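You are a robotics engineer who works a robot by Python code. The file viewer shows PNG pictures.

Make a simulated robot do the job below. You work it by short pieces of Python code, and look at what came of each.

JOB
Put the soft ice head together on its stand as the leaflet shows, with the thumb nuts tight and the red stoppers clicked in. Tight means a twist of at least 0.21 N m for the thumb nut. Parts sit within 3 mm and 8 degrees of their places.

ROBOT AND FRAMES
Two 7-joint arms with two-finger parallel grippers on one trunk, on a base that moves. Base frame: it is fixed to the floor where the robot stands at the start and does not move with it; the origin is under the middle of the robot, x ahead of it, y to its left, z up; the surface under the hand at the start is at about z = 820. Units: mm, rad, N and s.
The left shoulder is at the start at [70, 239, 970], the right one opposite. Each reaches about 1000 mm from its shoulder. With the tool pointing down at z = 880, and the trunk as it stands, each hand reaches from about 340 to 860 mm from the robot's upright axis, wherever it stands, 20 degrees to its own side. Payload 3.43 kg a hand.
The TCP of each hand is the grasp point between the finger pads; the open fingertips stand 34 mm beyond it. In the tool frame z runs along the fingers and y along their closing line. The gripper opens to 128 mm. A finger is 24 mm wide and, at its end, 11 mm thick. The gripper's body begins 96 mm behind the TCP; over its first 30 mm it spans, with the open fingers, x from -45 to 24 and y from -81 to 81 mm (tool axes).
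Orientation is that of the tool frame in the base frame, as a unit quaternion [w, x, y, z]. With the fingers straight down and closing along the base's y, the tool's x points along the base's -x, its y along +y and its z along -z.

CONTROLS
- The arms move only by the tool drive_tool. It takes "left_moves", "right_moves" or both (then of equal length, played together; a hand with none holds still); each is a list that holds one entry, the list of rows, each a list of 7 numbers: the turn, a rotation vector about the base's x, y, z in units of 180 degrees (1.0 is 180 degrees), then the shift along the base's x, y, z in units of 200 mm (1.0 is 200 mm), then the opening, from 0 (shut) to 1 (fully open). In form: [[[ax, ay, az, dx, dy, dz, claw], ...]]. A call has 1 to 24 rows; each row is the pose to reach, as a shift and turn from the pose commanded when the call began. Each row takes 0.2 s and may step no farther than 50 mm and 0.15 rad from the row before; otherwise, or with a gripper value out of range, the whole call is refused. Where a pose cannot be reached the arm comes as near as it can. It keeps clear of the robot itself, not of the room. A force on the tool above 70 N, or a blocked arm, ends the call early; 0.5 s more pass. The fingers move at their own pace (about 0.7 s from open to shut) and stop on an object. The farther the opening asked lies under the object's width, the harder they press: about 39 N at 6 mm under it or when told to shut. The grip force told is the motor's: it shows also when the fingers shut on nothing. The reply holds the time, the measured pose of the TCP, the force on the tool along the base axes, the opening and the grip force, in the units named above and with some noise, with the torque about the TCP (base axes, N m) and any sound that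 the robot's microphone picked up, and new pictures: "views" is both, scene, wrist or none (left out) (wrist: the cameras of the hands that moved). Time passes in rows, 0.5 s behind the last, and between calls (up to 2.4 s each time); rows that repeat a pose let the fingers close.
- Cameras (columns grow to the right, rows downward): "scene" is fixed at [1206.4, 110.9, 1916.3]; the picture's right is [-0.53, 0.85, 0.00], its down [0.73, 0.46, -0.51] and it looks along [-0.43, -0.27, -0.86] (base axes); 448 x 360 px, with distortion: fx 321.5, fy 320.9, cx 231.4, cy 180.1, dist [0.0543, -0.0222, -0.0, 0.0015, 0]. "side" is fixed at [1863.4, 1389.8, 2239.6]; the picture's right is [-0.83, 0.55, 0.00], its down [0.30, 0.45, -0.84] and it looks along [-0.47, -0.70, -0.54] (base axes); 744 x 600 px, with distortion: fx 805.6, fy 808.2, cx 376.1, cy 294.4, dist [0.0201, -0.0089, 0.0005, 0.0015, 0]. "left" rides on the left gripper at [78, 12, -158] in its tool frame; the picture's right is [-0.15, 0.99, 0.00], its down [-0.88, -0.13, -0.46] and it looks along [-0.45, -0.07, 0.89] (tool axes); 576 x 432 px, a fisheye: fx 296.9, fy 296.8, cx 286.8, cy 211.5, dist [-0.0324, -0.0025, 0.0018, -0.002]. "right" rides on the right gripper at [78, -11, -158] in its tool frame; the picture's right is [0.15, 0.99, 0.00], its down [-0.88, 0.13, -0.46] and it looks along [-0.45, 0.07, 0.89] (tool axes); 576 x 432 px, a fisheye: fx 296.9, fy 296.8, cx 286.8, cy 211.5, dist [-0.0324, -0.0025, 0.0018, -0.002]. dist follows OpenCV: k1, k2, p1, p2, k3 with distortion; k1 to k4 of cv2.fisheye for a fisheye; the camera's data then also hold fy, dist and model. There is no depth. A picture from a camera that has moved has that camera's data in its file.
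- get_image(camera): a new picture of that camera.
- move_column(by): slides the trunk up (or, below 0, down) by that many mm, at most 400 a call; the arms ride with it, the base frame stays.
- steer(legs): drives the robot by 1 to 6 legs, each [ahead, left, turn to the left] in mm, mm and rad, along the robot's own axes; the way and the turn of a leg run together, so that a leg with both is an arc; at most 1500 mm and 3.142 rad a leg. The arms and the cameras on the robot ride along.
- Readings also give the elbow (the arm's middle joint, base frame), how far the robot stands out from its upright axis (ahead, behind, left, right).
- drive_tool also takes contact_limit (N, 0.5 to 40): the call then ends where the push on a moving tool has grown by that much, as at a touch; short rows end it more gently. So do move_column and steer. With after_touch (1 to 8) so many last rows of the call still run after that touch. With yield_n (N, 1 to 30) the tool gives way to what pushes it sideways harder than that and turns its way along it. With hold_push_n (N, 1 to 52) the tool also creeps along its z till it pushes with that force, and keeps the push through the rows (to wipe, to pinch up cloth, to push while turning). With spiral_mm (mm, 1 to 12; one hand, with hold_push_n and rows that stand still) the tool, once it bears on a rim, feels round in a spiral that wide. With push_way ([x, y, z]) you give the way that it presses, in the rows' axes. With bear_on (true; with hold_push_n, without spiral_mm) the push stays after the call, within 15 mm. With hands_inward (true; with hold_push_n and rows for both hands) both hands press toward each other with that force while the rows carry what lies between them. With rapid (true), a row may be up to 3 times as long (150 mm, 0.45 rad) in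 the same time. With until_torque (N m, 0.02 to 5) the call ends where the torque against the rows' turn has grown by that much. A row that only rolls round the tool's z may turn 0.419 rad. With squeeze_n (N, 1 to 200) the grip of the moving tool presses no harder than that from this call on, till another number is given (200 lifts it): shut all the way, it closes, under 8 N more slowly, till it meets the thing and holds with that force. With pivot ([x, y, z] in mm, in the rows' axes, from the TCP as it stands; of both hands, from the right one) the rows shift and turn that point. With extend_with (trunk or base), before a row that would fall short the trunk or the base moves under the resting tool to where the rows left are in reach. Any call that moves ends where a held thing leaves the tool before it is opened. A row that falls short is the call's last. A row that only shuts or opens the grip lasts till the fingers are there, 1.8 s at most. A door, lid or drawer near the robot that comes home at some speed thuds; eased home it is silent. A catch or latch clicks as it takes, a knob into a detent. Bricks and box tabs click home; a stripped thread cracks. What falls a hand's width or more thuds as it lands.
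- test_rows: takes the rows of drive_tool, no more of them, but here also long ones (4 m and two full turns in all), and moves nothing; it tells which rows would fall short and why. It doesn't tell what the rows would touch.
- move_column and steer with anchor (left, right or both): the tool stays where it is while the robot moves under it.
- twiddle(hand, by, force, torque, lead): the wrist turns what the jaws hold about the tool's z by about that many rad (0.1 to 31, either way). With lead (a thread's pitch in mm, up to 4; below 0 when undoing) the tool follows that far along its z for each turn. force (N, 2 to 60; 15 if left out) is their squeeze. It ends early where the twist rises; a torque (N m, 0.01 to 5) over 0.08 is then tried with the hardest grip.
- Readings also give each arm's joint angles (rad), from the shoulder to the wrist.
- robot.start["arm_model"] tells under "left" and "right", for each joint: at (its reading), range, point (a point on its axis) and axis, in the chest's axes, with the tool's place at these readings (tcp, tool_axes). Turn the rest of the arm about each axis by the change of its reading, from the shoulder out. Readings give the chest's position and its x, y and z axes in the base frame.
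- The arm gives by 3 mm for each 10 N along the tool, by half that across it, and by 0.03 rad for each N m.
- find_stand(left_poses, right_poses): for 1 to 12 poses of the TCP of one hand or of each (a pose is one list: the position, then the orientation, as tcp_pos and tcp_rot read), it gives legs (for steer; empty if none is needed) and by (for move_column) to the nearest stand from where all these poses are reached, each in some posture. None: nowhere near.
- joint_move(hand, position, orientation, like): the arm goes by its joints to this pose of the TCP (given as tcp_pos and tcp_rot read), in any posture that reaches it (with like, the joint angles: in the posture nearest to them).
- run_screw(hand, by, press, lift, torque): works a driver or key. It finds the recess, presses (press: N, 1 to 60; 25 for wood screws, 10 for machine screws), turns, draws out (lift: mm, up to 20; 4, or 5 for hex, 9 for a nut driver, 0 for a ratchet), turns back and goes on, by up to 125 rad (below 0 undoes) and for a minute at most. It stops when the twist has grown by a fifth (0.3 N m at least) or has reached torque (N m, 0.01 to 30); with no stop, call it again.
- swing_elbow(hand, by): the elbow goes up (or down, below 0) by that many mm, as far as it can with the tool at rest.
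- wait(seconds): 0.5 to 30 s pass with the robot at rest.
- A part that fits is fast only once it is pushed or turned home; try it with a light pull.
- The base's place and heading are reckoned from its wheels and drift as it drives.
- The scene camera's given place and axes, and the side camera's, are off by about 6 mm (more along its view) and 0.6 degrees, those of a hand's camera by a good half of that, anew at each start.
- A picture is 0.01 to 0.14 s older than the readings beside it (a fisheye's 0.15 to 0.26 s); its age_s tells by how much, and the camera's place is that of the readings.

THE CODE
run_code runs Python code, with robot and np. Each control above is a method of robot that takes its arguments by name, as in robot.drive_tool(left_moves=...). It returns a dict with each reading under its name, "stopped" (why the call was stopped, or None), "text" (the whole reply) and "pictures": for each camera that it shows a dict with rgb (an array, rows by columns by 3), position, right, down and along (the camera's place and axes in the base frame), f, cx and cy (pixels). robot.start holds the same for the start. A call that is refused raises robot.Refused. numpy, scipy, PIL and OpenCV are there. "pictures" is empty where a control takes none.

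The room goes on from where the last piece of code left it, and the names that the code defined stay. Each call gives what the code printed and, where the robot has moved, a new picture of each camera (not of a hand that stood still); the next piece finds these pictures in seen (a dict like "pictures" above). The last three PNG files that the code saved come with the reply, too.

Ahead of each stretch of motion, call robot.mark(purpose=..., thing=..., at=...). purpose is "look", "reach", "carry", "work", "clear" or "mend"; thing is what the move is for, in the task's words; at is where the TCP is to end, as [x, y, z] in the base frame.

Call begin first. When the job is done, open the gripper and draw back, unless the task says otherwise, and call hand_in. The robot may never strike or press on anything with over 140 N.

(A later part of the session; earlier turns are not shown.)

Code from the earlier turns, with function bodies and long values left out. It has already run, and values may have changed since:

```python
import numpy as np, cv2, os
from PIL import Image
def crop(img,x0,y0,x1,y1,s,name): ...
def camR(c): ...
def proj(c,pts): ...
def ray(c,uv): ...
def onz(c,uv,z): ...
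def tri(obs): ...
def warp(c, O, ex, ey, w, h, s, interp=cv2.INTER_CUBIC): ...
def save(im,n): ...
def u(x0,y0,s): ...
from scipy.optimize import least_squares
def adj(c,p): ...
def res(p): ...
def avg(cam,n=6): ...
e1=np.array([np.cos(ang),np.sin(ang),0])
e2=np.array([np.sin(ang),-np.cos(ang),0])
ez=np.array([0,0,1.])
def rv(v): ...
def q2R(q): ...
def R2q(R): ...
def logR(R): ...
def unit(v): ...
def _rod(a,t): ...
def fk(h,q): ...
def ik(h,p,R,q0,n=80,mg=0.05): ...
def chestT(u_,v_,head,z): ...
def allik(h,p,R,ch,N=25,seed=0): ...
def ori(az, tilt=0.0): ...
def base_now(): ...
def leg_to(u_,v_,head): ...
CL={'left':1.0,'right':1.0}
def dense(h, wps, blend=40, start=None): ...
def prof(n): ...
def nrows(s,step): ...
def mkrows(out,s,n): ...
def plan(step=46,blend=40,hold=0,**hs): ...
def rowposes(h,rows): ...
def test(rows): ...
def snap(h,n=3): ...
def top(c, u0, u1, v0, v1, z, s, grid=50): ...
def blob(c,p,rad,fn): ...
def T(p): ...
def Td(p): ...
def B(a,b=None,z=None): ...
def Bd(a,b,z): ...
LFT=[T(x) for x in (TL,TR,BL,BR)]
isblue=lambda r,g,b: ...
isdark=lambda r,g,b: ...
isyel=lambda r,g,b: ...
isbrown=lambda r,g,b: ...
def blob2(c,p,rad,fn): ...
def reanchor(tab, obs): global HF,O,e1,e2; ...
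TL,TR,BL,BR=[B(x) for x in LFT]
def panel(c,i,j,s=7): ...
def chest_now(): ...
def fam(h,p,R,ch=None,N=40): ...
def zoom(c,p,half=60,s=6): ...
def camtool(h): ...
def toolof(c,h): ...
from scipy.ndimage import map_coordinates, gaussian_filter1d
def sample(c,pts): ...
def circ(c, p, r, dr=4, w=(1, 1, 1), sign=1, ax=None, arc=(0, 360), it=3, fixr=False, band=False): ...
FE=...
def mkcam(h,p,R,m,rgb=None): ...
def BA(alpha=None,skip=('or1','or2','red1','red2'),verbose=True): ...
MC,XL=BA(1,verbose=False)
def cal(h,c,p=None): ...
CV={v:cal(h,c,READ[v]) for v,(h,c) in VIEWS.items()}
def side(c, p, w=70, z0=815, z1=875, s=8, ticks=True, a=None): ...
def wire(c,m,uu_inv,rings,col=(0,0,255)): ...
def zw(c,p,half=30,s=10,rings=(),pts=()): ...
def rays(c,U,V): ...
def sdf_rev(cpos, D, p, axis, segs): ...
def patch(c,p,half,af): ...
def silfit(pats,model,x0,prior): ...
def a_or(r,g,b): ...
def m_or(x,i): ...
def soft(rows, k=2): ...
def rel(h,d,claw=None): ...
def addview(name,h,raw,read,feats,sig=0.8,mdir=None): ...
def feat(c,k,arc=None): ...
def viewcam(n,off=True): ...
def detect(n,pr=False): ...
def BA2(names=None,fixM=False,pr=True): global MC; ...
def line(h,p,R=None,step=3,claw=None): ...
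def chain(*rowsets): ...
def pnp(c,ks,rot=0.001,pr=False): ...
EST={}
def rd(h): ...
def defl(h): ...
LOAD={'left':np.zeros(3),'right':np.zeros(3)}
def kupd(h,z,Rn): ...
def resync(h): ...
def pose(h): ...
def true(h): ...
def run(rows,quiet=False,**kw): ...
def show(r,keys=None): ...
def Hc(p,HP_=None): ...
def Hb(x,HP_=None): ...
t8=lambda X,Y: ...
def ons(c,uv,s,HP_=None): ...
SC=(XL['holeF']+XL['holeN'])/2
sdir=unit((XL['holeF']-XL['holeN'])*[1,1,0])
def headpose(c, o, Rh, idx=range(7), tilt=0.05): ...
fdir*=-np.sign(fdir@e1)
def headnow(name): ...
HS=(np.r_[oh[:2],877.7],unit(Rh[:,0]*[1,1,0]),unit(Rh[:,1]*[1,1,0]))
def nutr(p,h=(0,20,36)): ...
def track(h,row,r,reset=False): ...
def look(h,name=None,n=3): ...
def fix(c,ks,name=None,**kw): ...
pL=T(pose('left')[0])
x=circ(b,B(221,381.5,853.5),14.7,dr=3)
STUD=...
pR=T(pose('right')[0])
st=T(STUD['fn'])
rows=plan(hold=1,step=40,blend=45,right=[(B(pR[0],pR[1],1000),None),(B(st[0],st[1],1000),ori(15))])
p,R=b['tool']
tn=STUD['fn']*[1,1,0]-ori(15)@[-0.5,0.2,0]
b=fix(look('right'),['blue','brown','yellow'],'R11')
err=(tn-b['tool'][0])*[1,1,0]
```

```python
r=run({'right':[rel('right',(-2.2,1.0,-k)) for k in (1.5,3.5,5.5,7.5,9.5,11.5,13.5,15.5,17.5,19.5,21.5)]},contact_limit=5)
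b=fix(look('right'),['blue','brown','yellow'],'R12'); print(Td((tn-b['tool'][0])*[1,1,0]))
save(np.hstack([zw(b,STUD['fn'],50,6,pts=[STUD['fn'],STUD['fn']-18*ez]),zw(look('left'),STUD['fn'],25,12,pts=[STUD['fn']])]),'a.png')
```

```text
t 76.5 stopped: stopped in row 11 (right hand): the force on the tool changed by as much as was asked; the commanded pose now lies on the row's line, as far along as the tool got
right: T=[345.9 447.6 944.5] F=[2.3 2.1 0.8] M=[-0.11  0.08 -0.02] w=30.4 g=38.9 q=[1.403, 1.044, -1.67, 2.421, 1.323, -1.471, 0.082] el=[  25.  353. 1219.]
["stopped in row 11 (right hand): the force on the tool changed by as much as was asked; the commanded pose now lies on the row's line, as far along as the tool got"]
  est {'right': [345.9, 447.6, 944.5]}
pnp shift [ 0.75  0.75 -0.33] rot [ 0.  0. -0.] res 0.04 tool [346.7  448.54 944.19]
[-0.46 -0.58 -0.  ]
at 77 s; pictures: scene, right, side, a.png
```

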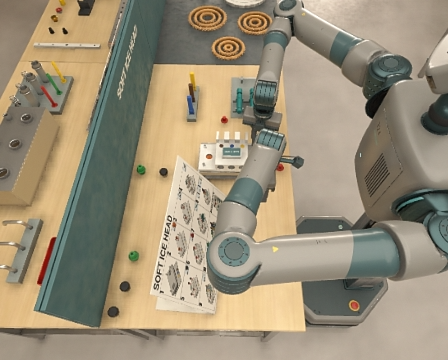

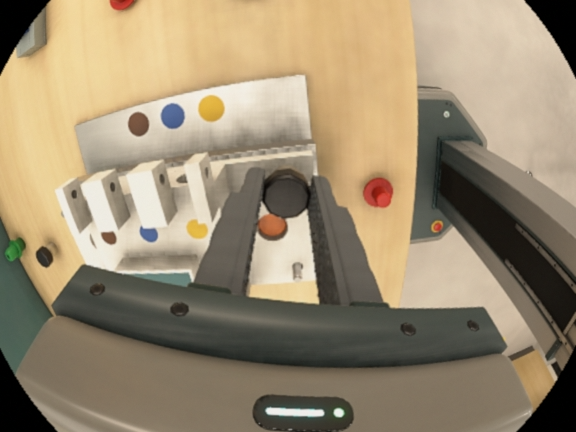

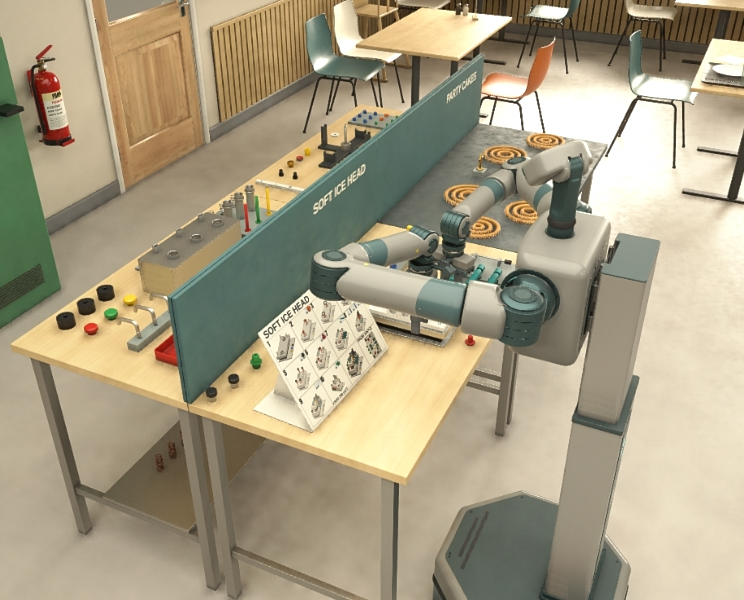

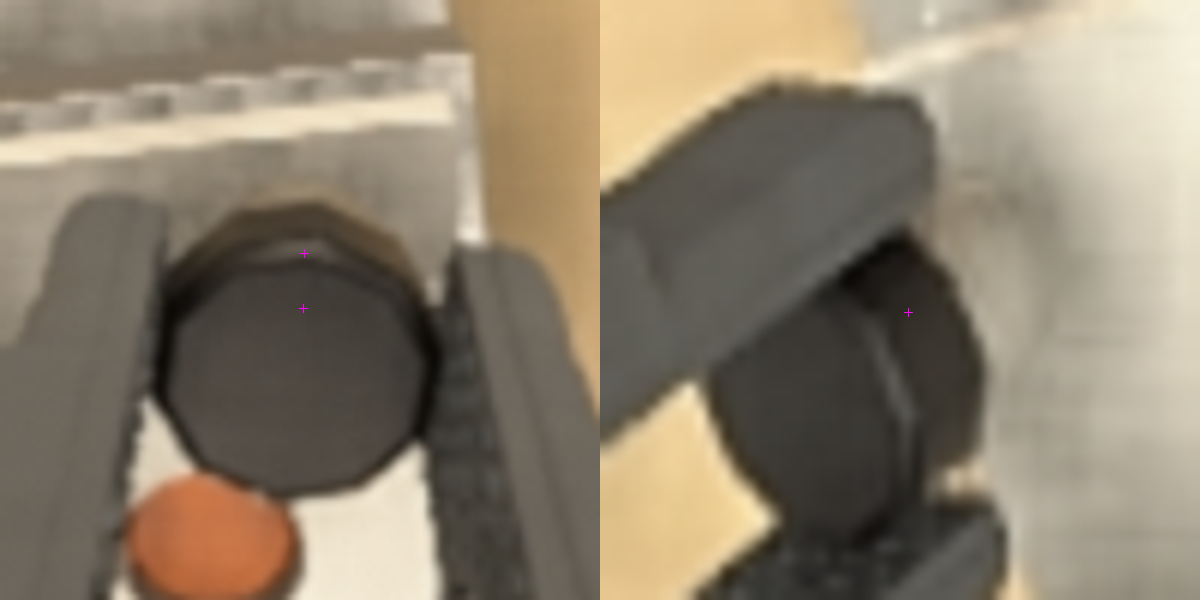

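```python
robot.mark(purpose='work',thing='thumb nut',at=(STUD['fn']+33.5*ez).tolist())
r=robot.twiddle(hand='right',by=25,force=15,torque=0.3,lead=1.25); show(r,['right']); resync('right'); CL['right']=r['right_gripper_width']/128
b=fix(look('right'),['blue','yellow'],'R13')
def azof(h): x=-pose(h)[1][:,0]; return np.degrees(np.arctan2(x@e2,x@e1))
print(azof('right'))
save(np.hstack([zw(b,STUD['fn'],50,6,pts=[STUD['fn'],STUD['fn']-18*ez]),zw(look('left'),STUD['fn'],25,12,pts=[STUD['fn']])]),'a.png')
```

```text
t 136.0 stopped: None
right: T=[346.6 448.2 940.1] F=[-0.8 -0.4 -0.4] M=[ 0.01 -0.02  0.01] w=48.1 g=0.0 q=[0.759, 0.92, -0.867, 2.412, 1.257, -1.913, 2.574] el=[  54.  319. 1078.]
['fingers rolled: 18.326', 'strokes: 7']
pnp shift [2.09 0.77 2.49] rot [0.   0.   0.01] res 1.56 tool [348.05 449.28 943.13]
164.9166082215051
at 136 s; pictures: scene, right, side, a.png
```

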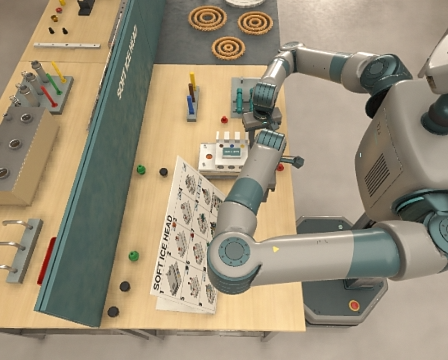

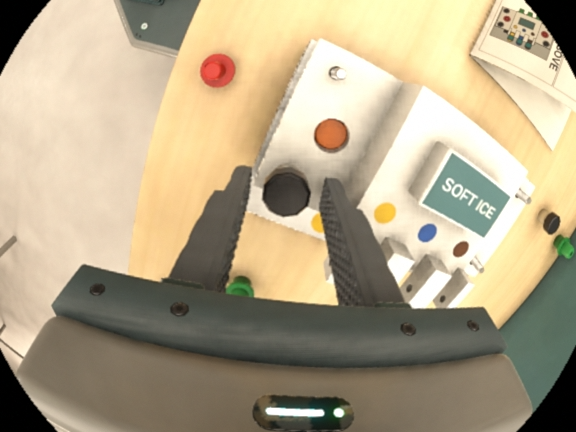

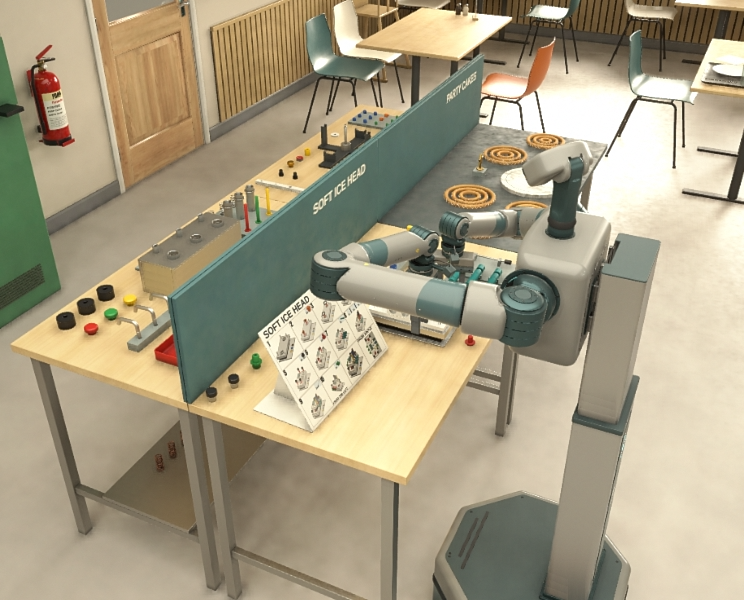

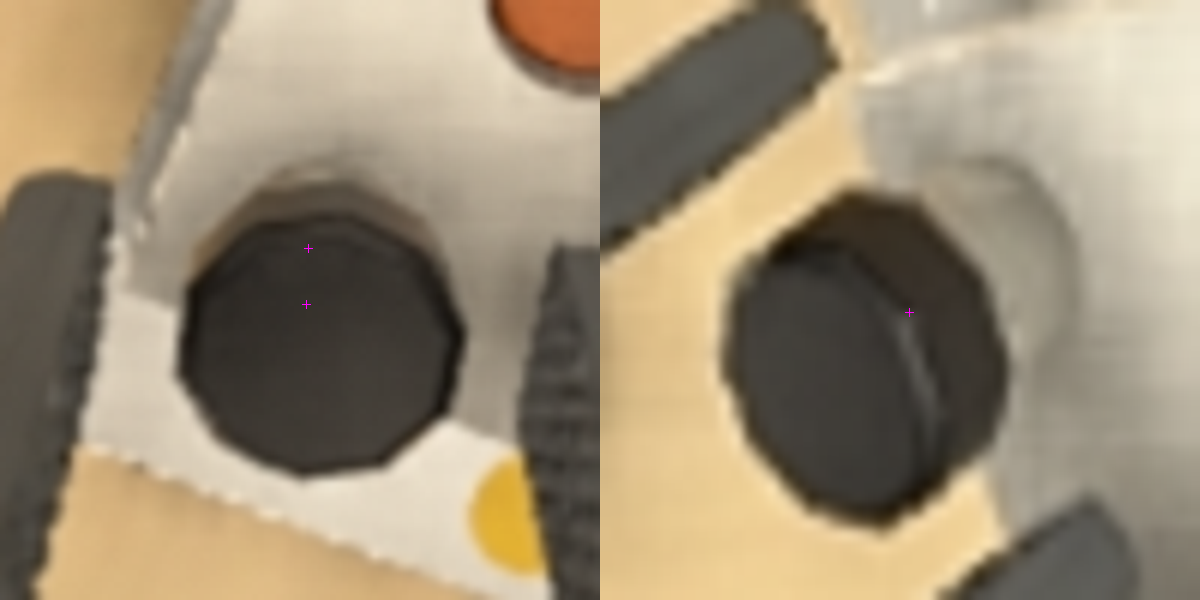

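```python
print(r['text'][-300:])
a=look('left'); b=look('right')
FE.update({'dy':(None,7.7,dict(dr=2.5,w=(0,0,1))),'db':(None,7.7,dict(dr=2.5,w=(1,0,0))),'dn':(None,7.7,dict(dr=2.5))})
for k,s in (('dy',-40),('db',0),('dn',40)): XL[k]=Hb((25,s,48),HS)
b=fix(b,['dy','db','dn'],'R13',pr=True)
sx=STUD['fn']*[1,1,0]
for z in (921,923,925,927):
    x=circ(a,sx+z*ez,14.8,dr=3,arc=(110,220),fixr=True); y=circ(b,sx+z*ez,14.8,dr=3,arc=(75,255)); print(z,T(x[0]),T(y[0]),round(y[1],2))
save(np.hstack([zw(a,STUD['fn'],25,14,rings=[(sx+889.3*ez,10.5),(sx+909.3*ez,15.3),(sx+923.3*ez,14)]),zw(b,STUD['fn']+10*ez,35,10,rings=[(sx+889.3*ez,10.5),(sx+909.3*ez,15.3),(sx+923.3*ez,14)])]),'a.png')
```

```text
77.9]
trunk travel left (down, up): [-747.0, 193.0]
robot x, y, heading: [548.5, 292.3, -0.982]
stands out: [569.0, 299.0, 371.0, 649.0]
chest position: [549.9, 284.7, 1265.7]
chest axes: [[0.5566, -0.8308, -0.0036], [0.8308, 0.5566, 0.0013], [0.0009, -0.0037, 1.0]]
fingers rolled: 18.326
strokes: 7
   dy [363.34 512.51 925.7 ] 7.8 0.04
   db [363.14 552.42 925.7 ] 7.7 0.06
   dn [362.93 592.34 925.7 ] 7.6 0.07
pnp shift [0.34 0.   0.34] rot [-0.  0. -0.] res 0.01 tool [346.4  448.69 941.43]
921 [344.53 449.59 921.  ] [346.71 448.44 921.  ] 15.28
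923 [346.78 448.93 923.  ] [347.54 448.09 923.  ] 15.1
925 [349.03 448.25 925.  ] [348.38 447.75 925.  ] 14.93
927 [351.27 447.58 927.  ] [349.21 447.4  927.  ] 14.75
at 136 s; pictures: a.png
```

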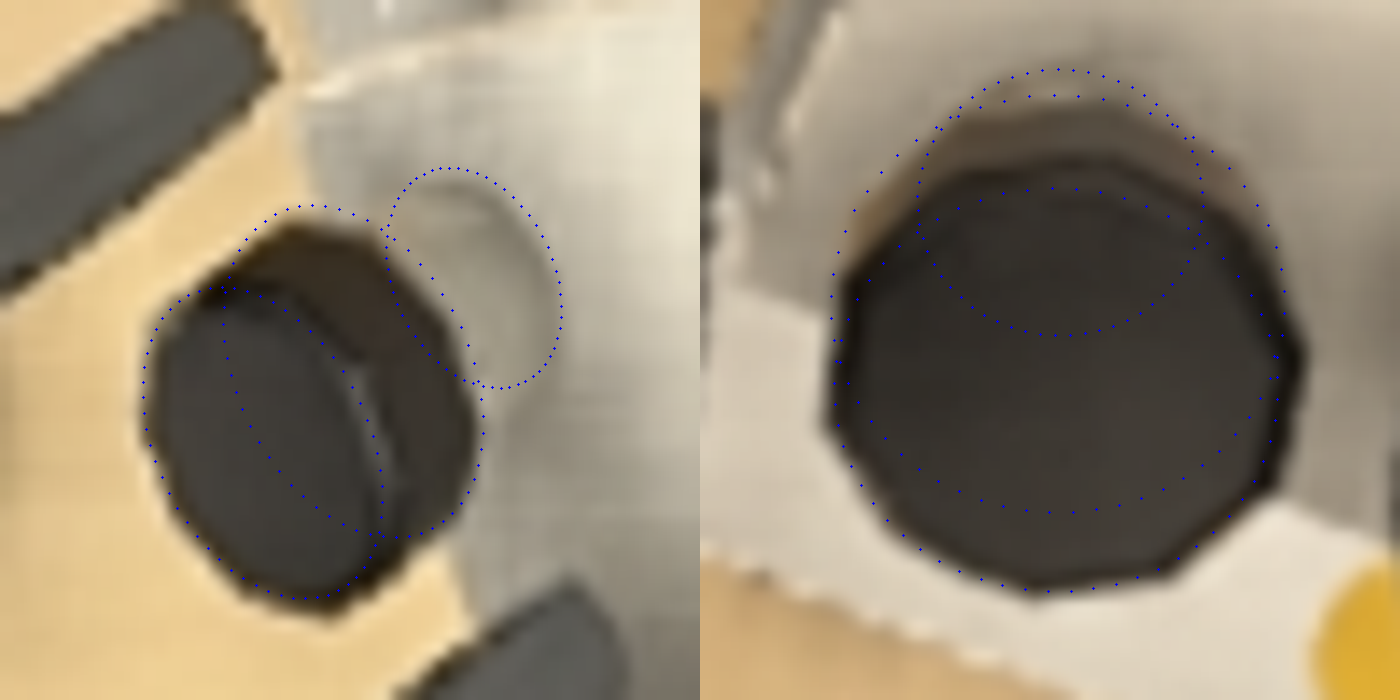

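```python
def roll(h,dang,step=0.4,dz=0.,claw=None,shift=(0,0,0)):
    z=pose(h)[1][:,2]; n=int(np.ceil(abs(dang)/step)); c=CL[h] if claw is None else claw/128
    return [[*map(float,z*dang*(i+1)/n/np.pi),*map(float,(z*dz+Bd(*shift))*(i+1)/n/200),float(c)] for i in range(n)]
robot.mark(purpose='work',thing='thumb nut',at=(STUD['fn']+33.5*ez).tolist())
rows={'right':roll('right',np.radians(-50-azof('right')),claw=42)}; test(rows)
r=run(rows); print(azof('right'))
r=robot.twiddle(hand='right',by=10,force=15,torque=0.3,lead=1.25); show(r,['right']); resync('right'); CL['right']=r['right_gripper_width']/128
print(azof('right'))
```

```text
10 rows; every row is in reach
t 138.6 stopped: None
right: T=[345.1 448.2 942.2] F=[ 0.6  0.3 -0.3] M=[ 0.02 -0.01  0.  ] w=42.0 g=0.0 q=[1.145, 1.03, -1.356, 2.412, 1.311, -1.634, -1.093] el=[  24.  340. 1173.]
  est {'right': [345.6, 448.3, 942.0]}
-49.99729031981528
t 153.5 stopped: the twist at the wrist rose to the torque asked for
right: T=[346.2 448.3 941.3] F=[ 0.6 -1.3 -0.4] M=[ 0.   -0.02 -0.03] w=48.1 g=0.0 q=[0.894, 0.97, -1.042, 2.403, 1.292, -1.806, 2.236] el=[  42.  331. 1112.]
['fingers rolled: 3.142', 'strokes: 3', 'stopped: the twist at the wrist rose to the torque asked for']
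143.47530618445884
at 154 s; pictures: scene, right, side
```

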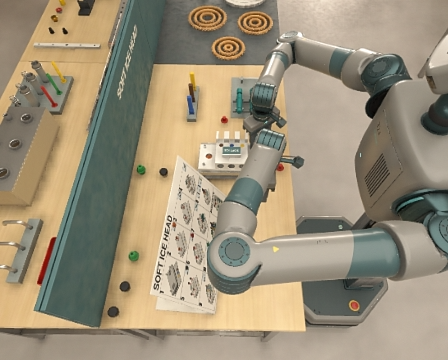

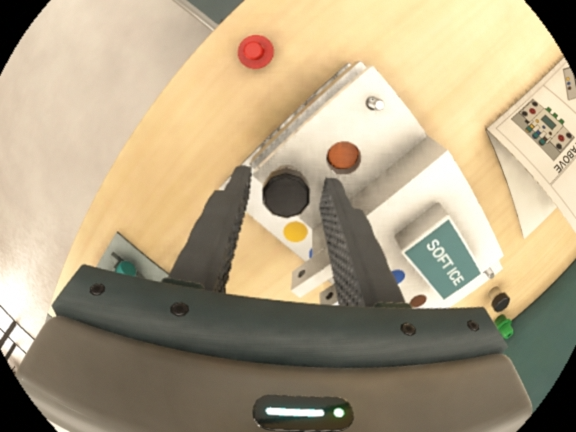

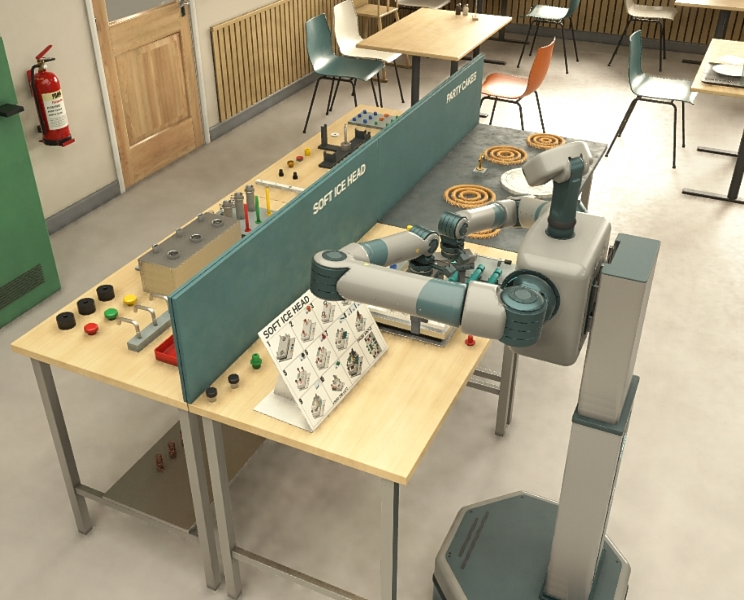

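```python
def deca(c,p,arc=(0,360),r=14.9,dr=3):
    p=np.array(p,float)
    for it in range(2):
        th=np.radians(np.arange(arc[0],arc[1],3.)); dirs=np.cos(th)[:,None]*e1+np.sin(th)[:,None]*e2
        rr=np.arange(r-dr,r+dr,0.1); g=sample(c,p+dirs[:,None,:]*rr[None,:,None]).sum(-1)
        dg=gaussian_filter1d(g,5,axis=1,order=1,mode='nearest'); st=dg.max(1); wt=np.clip(dg-0.6*st[:,None],0,None); re=(wt*rr).sum(1)/(wt.sum(1)+1e-9)
        X=re*np.cos(th);Y=re*np.sin(th)
        def f(q):
            a=np.arctan2(Y-q[1],X-q[0])-q[2]; a=(a+np.pi/10)%(np.pi/5)-np.pi/10
            return np.hypot(X-q[0],Y-q[1])*np.cos(a)-q[3]
        s=min([least_squares(f,[0,0,ph,r],loss='cauchy',f_scale=.2) for ph in np.radians([0,9,18,27])],key=lambda s:s.cost); p=p+s.x[0]*e1+s.x[1]*e2
    return p,np.degrees(s.x[2])%36,s.x[3],np.median(np.abs(s.fun))
x=deca(CV['R9'],B(220.5,382,852.5),(-100,100)); print(T(x[0]),x[1:])
for v in ('R2','R3','R7'):
    x=deca(CV[v],B(433,818.5,852.5),(-30,160)); print(v,T(x[0]),x[1:])
b=look('right','R14')
ims=[]
for v in ('R14','L6','L13','L7'):
    ims.append(zw(CV[v],(BR+TR)/2 if v!='L13' else BR,100,3.5,pts=[BR+(TR-BR)*t for t in np.linspace(0,1,7)]))
save(np.vstack([np.hstack(ims[:2]),np.hstack(ims[2:])]),'a.png')
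save(zw(CV['LB'],TR,25,12,pts=[TR]),'b.png')
```

```text
[220.94 382.23 852.5 ] (np.float64(34.12124047629494), np.float64(15.11555629349696), np.float64(0.05064957627928024))
R2 [433.9  819.16 852.5 ] (np.float64(22.342610882109295), np.float64(14.999071204484778), np.float64(0.04876285291937954))
R3 [433.38 818.14 852.5 ] (np.float64(20.362305341281544), np.float64(14.922834559789404), np.float64(0.0868178915143627))
R7 [433.45 819.92 852.5 ] (np.float64(22.0712419760937), np.float64(14.841386470661996), np.float64(0.06179171195583333))
at 154 s; pictures: a.png, b.png
```

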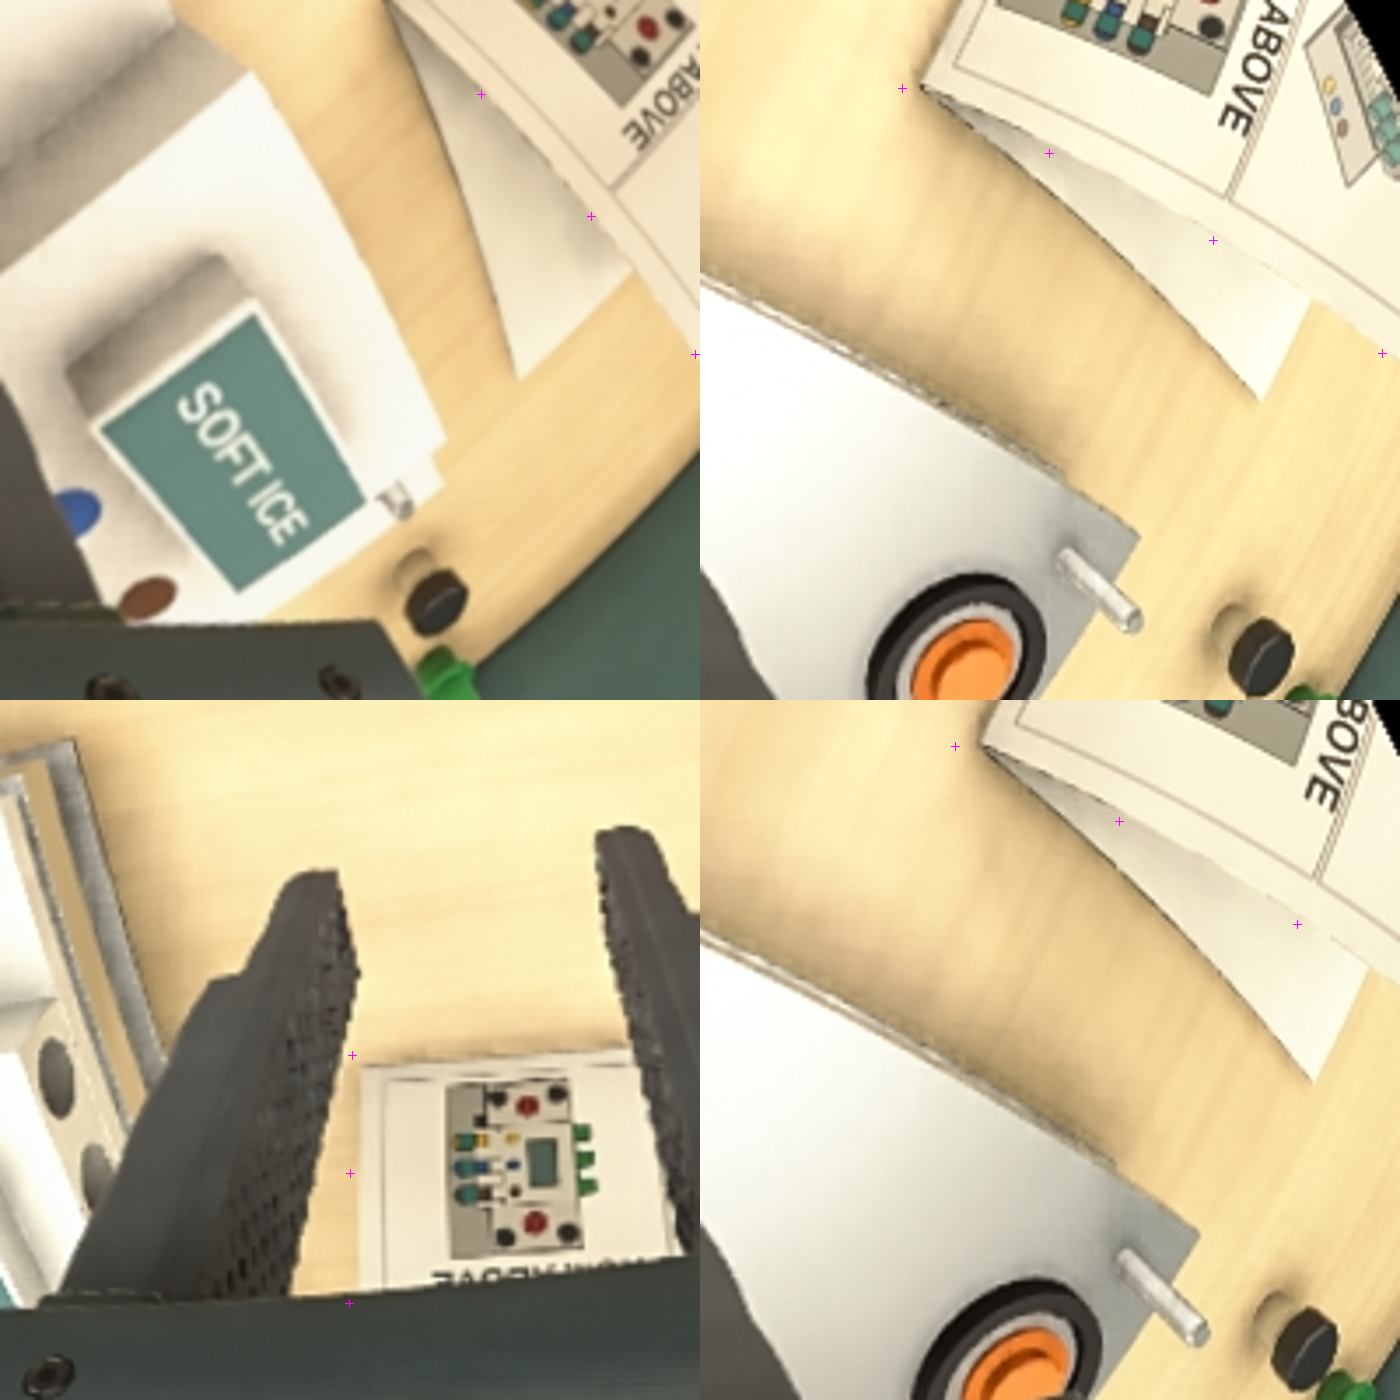

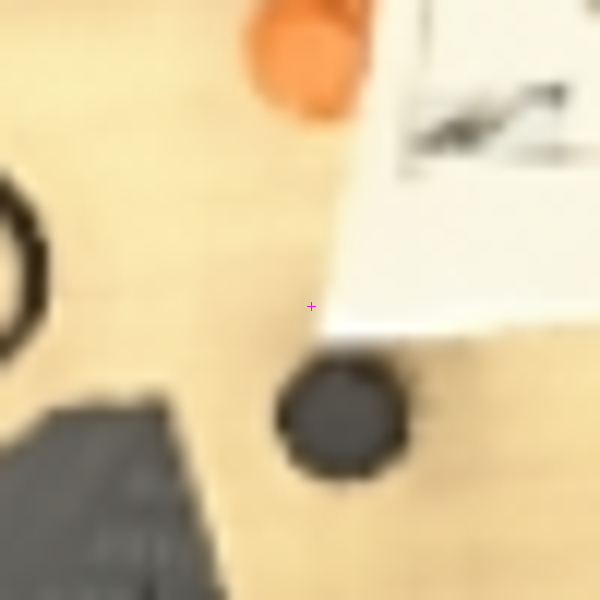

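```python
LFT=[x+np.array([2.5,5,0]) for x in LFT]
robot.mark(purpose='reach',thing='thumb nut',at=B(433.6,819.1,872).tolist())
pR=T(pose('right')[0])
rows=soft(plan(blend=[30,60,40],right=[(B(pR[0],pR[1],1010),None,46),(B(370,690,1015),ori(20)),(B(433.6,819.1,990),ori(4)),(B(433.6,819.1,871.5),ori(4),44)]),2); test(rows)
r=run(rows)
b=look('right','R15'); p,R=b['tool']; x=deca(b,B(433.6,819.1,852.5),(-100,100)); print(T(x[0]),x[1:],R.T@(x[0]-p))
```

```text
25 rows; every row is in reach
t 159.4 stopped: None
right: T=[435.2 818.4 871.5] F=[ 0.4 -1.2  0.6] M=[0.02 0.01 0.  ] w=44.3 g=0.0 q=[1.279, 0.293, -1.374, 0.869, 1.29, -1.475, -0.935] el=[ 283.  516. 1151.]
  est {'right': [434.8, 818.6, 872.5]}
[430.41 819.37 852.5 ] (np.float64(22.033605483886205), np.float64(14.737096841983407), np.float64(0.050234964762776)) [ 4.55 -0.84 19.25]
at 159 s; pictures: scene, right, side
```

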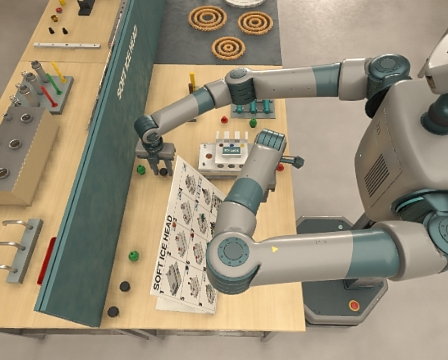

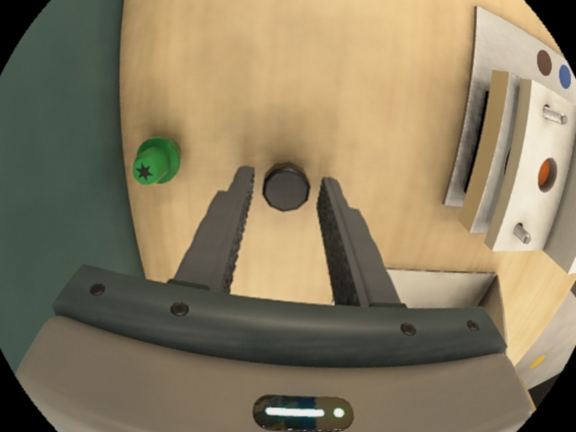

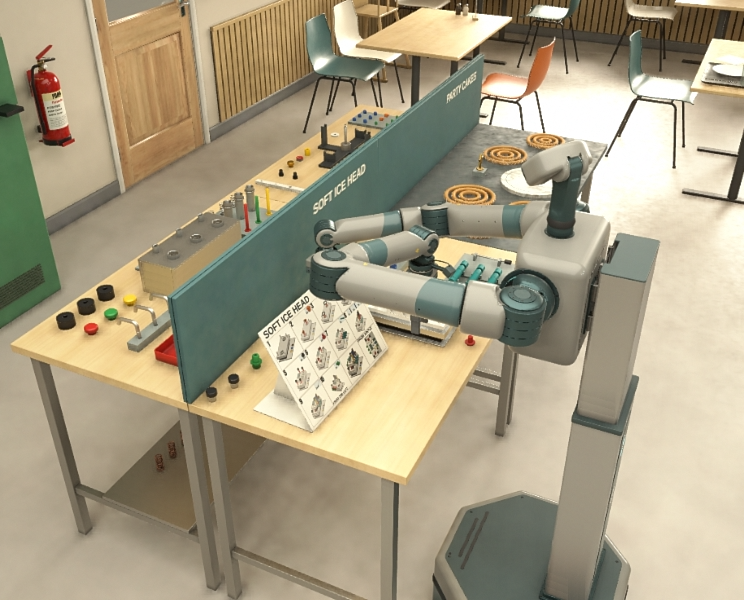

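```python
b=look('right','R15'); p,R=b['tool']; x=deca(b,B(431,819.1,852.5),(-100,100)); print(T(x[0]),x[1:],R.T@(x[0]-p),b['raw']['age_s'],np.degrees(Td(logR(R@ori(4).T))))
c=pnp(b,['brown','blue'],pr=True)
for v in ('R9','R10','R12'):
    c=CV[v]; p_,R_=c['tool']; y=deca(c,p_+R_@[0,0,19],(-80,100)); print(v,R_.T@(y[0]-p_),y[1:])
```

```text
[430.37 819.49 852.5 ] (np.float64(21.79216740885108), np.float64(14.735602581628957), np.float64(0.05060440478238171)) [ 4.58 -0.84 19.17] 0.208 [ 0.38  0.15 -0.18]
   brown [292.73 597.31 825.45] 12.5 0.09
   blue [292.87 558.42 825.63] 12.4 0.1
pnp shift [ 1.89 -0.37  3.34] rot [ 0.01 -0.   -0.  ] res 0.1 tool [436.84 818.74 875.03]
R9 [ 0.11 -1.21 19.  ] (np.float64(34.80509572279038), np.float64(15.10556678496817), np.float64(0.047520054156473535))
R10 [ 0.09  0.05 19.  ] (np.float64(33.14767028724142), np.float64(15.215806218971771), np.float64(0.07653108839387812))
R12 [ 0.06  0.03 19.  ] (np.float64(32.77495021472513), np.float64(15.182182635254884), np.float64(0.08626399788862926))
at 159 s; pictures: none, as the robot has not moved
```

```python
r=run({'right':[rel('right',(-2.2,0.6,0),37),rel('right',(-2.2,0.6,0),0)]},squeeze_n=200)
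b=look('right','R16'); p,R=b['tool']; y=deca(b,p+R@[0,0,19],(-80,100)); off=R.T@(y[0]-p); print(off,y[1:])
EST['right']['p']=B(433.6,819.1,true('right')[2])-R@[off[0],0,0]
robot.mark(purpose='carry',thing='thumb nut',at=(STUD['rf']+37*ez).tolist())
tn=STUD['rf']*[1,1,0]-ori(-60)@[off[0],0,0]; pR=T(pose('right')[0])
rows=soft(plan(step=40,hold=0,blend=[40,20],right=[(B(pR[0]-3,pR[1],995),None),(tn+995*ez,ori(-60)),(tn+966*ez,ori(-60))]),2); rows['right']+=rows['right'][-1:]; test(rows)
for p,R,cl in rowposes('right',rows['right']):
    cs=np.array([T(p+R@[x,y_,z]) for x in (-45,24) for y_ in (-81,81) for z in (-96,-160)]); print(T(p).round(),cs[:,0].max().round(),end='; ')
```

```text
t 160.0 stopped: None
right: T=[433.3 818.8 871.9] F=[-0.2 -0.   0.1] M=[-0.01  0.   -0.03] w=30.6 g=38.8 q=[1.279, 0.295, -1.372, 0.867, 1.29, -1.471, -0.941] el=[ 282.  516. 1153.]
  est {'right': [432.8, 819.4, 872.1]}
[ 2.67  0.02 18.99] (np.float64(21.057790475310025), np.float64(15.217267720885788), np.float64(0.05664284535437236))
16 rows; every row is in reach
[436. 819. 893.] 486.0; [435. 819. 932.] 485.0; [434. 818. 971.] 484.0; [433. 804. 995.] 481.0; [433. 787. 995.] 489.0; [433. 769. 995.] 498.0; [433. 752. 995.] 505.0; [433. 735. 995.] 511.0; [432. 718. 995.] 516.0; [432. 701. 995.] 520.0; [432. 683. 995.] 523.0; [432. 666. 995.] 524.0; [432. 656. 980.] 525.0; [432. 656. 969.] 525.0; [432. 656. 966.] 525.0; [432. 656. 966.] 525.0;
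at 160 s; pictures: scene, right, side
```

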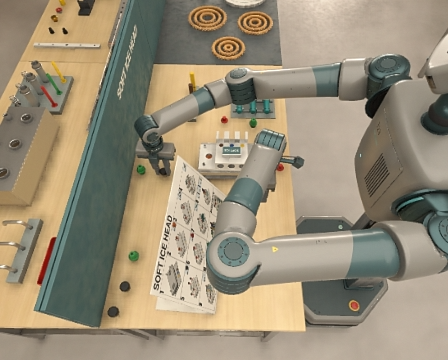

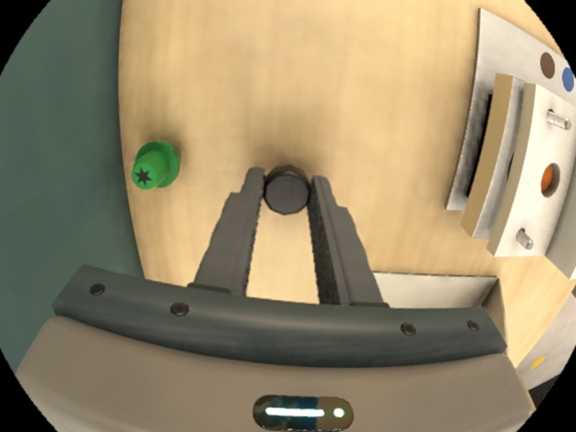

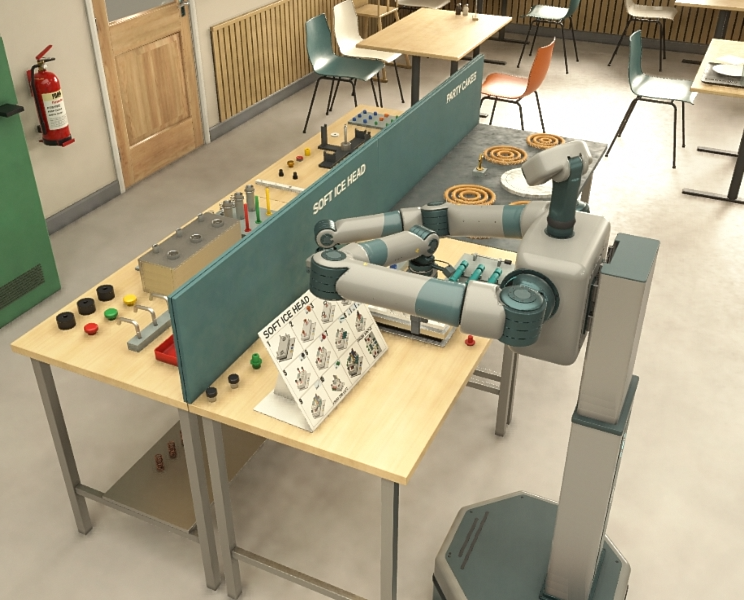

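```python
EST['right']['p']=B(434.3,819.1,872)
tn=STUD['rf']*[1,1,0]-ori(0)@[off[0],0,0]; pR=T(pose('right')[0])
rows=soft(plan(step=40,blend=[40,20],right=[(B(pR[0],pR[1],995),None),(tn+995*ez,ori(0)),(tn+965*ez,ori(0))]),2); rows['right']+=rows['right'][-1:]
r=run(rows)
b=fix(look('right'),['dy','db','dn','brown'],'R17',pr=True); err=Td(tn-b['tool'][0]); print(err[:2],Td(tn-pose('right')[0])[:2])
save(zw(b,STUD['rf'],50,6,pts=[STUD['rf'],STUD['rf']-18*ez]),'a.png')
```

```text
t 162.4 stopped: None
right: T=[433.4 657.  964.4] F=[ 0.   0.1 -0.1] M=[-0.03  0.04 -0.01] w=30.6 g=39.3 q=[1.307, 0.623, -1.347, 1.745, 1.365, -1.672, -0.483] el=[ 152.  466. 1173.]
  est {'right': [433.3, 658.1, 964.8]}
   dy [359.36 514.01 925.7 ] 7.6 0.13
   db [359.33 553.69 925.7 ] 7.7 0.09
   dn [359.28 593.44 925.7 ] 7.8 0.05
   brown [292.53 594.13 825.45] 12.6 0.09
pnp shift [ 3.85 -0.1   1.31] rot [ 0.02 -0.05 -0.07] res 2.11 tool [437.48 657.63 965.52]
[-4.22  0.93] [-1.43  0.58]
at 162 s; pictures: scene, right, side, a.png
```

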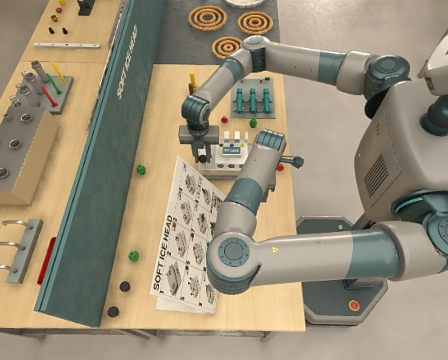

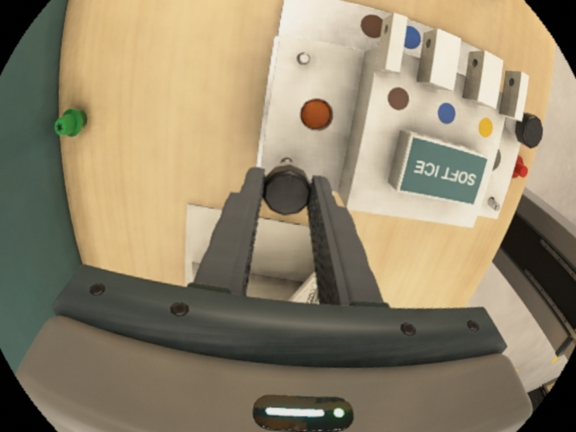

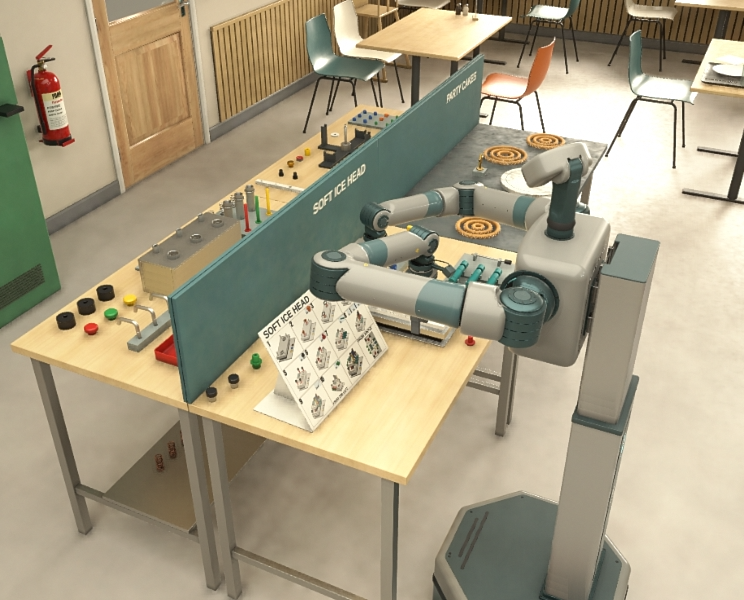

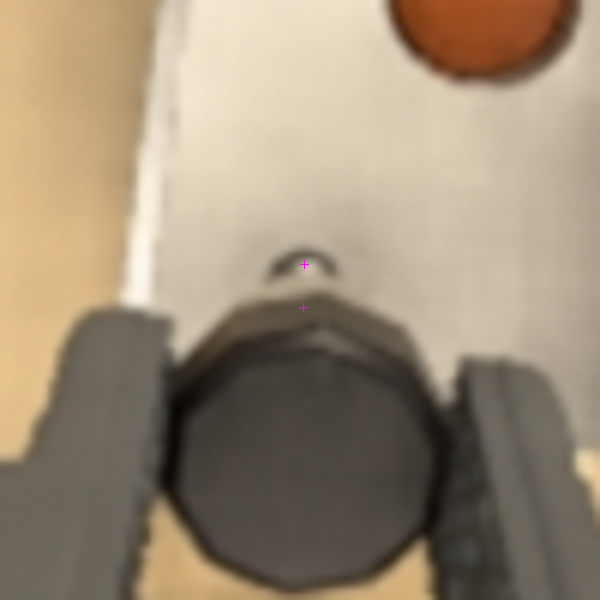

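```python
a=look('left','L14',6)
crop(CV['L13']['rgb'],50,130,200,310,5,'t1.png');crop(a['rgb'],50,130,200,310,5,'t2.png')
save(np.hstack([np.array(Image.open('t1.png')),np.array(Image.open('t2.png'))]),'a.png')
for v in ('L13','L14'):
    c=CV[v]; c=a if v=='L14' else dict(a,rgb=c['rgb'])
    print(v,[np.round(T(x[0]),1).tolist() for x in (feat(c,'dy'),circ(c,Hb((0,-88.2,11.5),HS),12.6,dr=3,w=(0,0,1)),circ(c,B(395.5,358.5,825),16,dr=3,w=(0,1,0)))])
crop(avg('side')['rgb'],360,270,480,360,10,'b.png')
```

```text
L13 [[363.1, 513.9, 925.7], [388.3, 465.5, 889.2], [394.5, 359.7, 825.0]]
L14 [[359.8, 513.8, 925.7], [386.1, 465.8, 889.2], [394.4, 359.3, 825.0]]
at 162 s; pictures: t2.png, a.png, b.png
```

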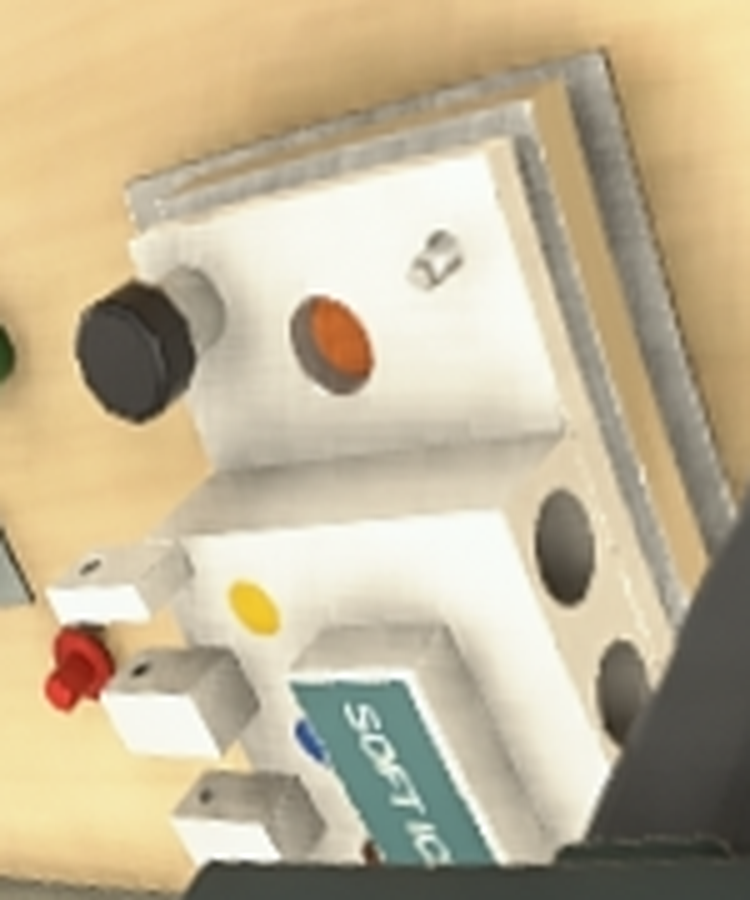

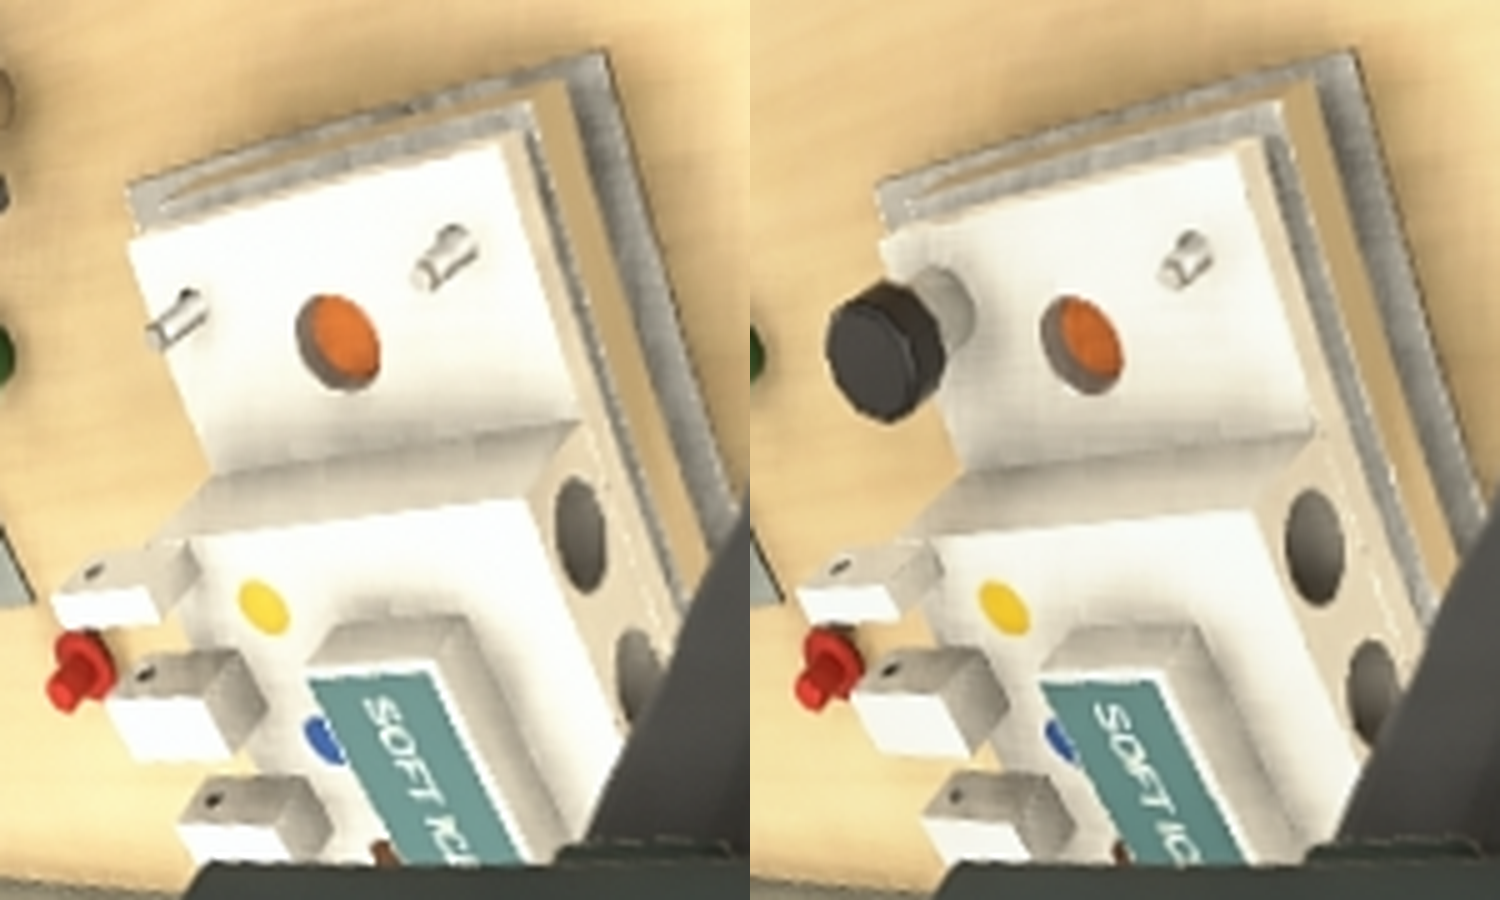

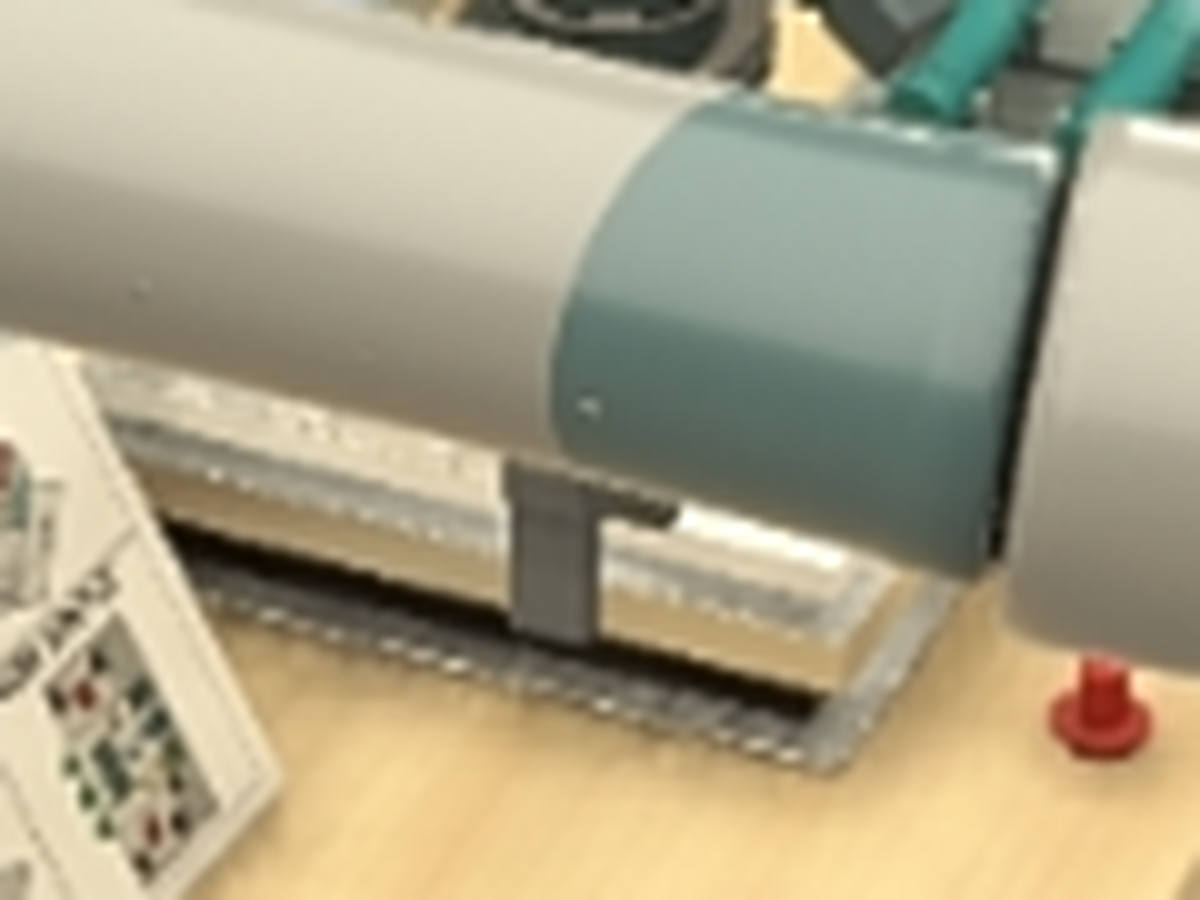

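```python
b=look('right','R17',6); print(T(b['tool'][0]))
c=pnp(b,[('brown',(30,250)),('blue',(170,330))],pr=True)
save(np.hstack([zw(c,STUD['ff'],15,20,pts=[STUD['ff']],rings=[(STUD['ff'],3.5)]),zw(c,STUD['rf']-18*ez,15,20,pts=[STUD['rf']],rings=[(STUD['rf']-14.5*ez,4)])]),'a.png')
save(np.hstack([zw(CV['R6'],STUD['ff'],15,20,pts=[STUD['ff']],rings=[(STUD['ff'],3.5)]),zw(CV['R6'],STUD['rf'],15,20,pts=[STUD['rf']],rings=[(STUD['rf'],3.5)])]),'b.png')
```

```text
[434.05 657.69 964.23]
   brown [292.92 594.01 825.45] 12.6 0.07
   blue [293.03 554.42 825.63] 12.6 0.04
pnp shift [ 0.97 -0.47  1.54] rot [ 0. -0. -0.] res 0.05 tool [435.02 657.22 965.77]
at 162 s; pictures: a.png, b.png
```

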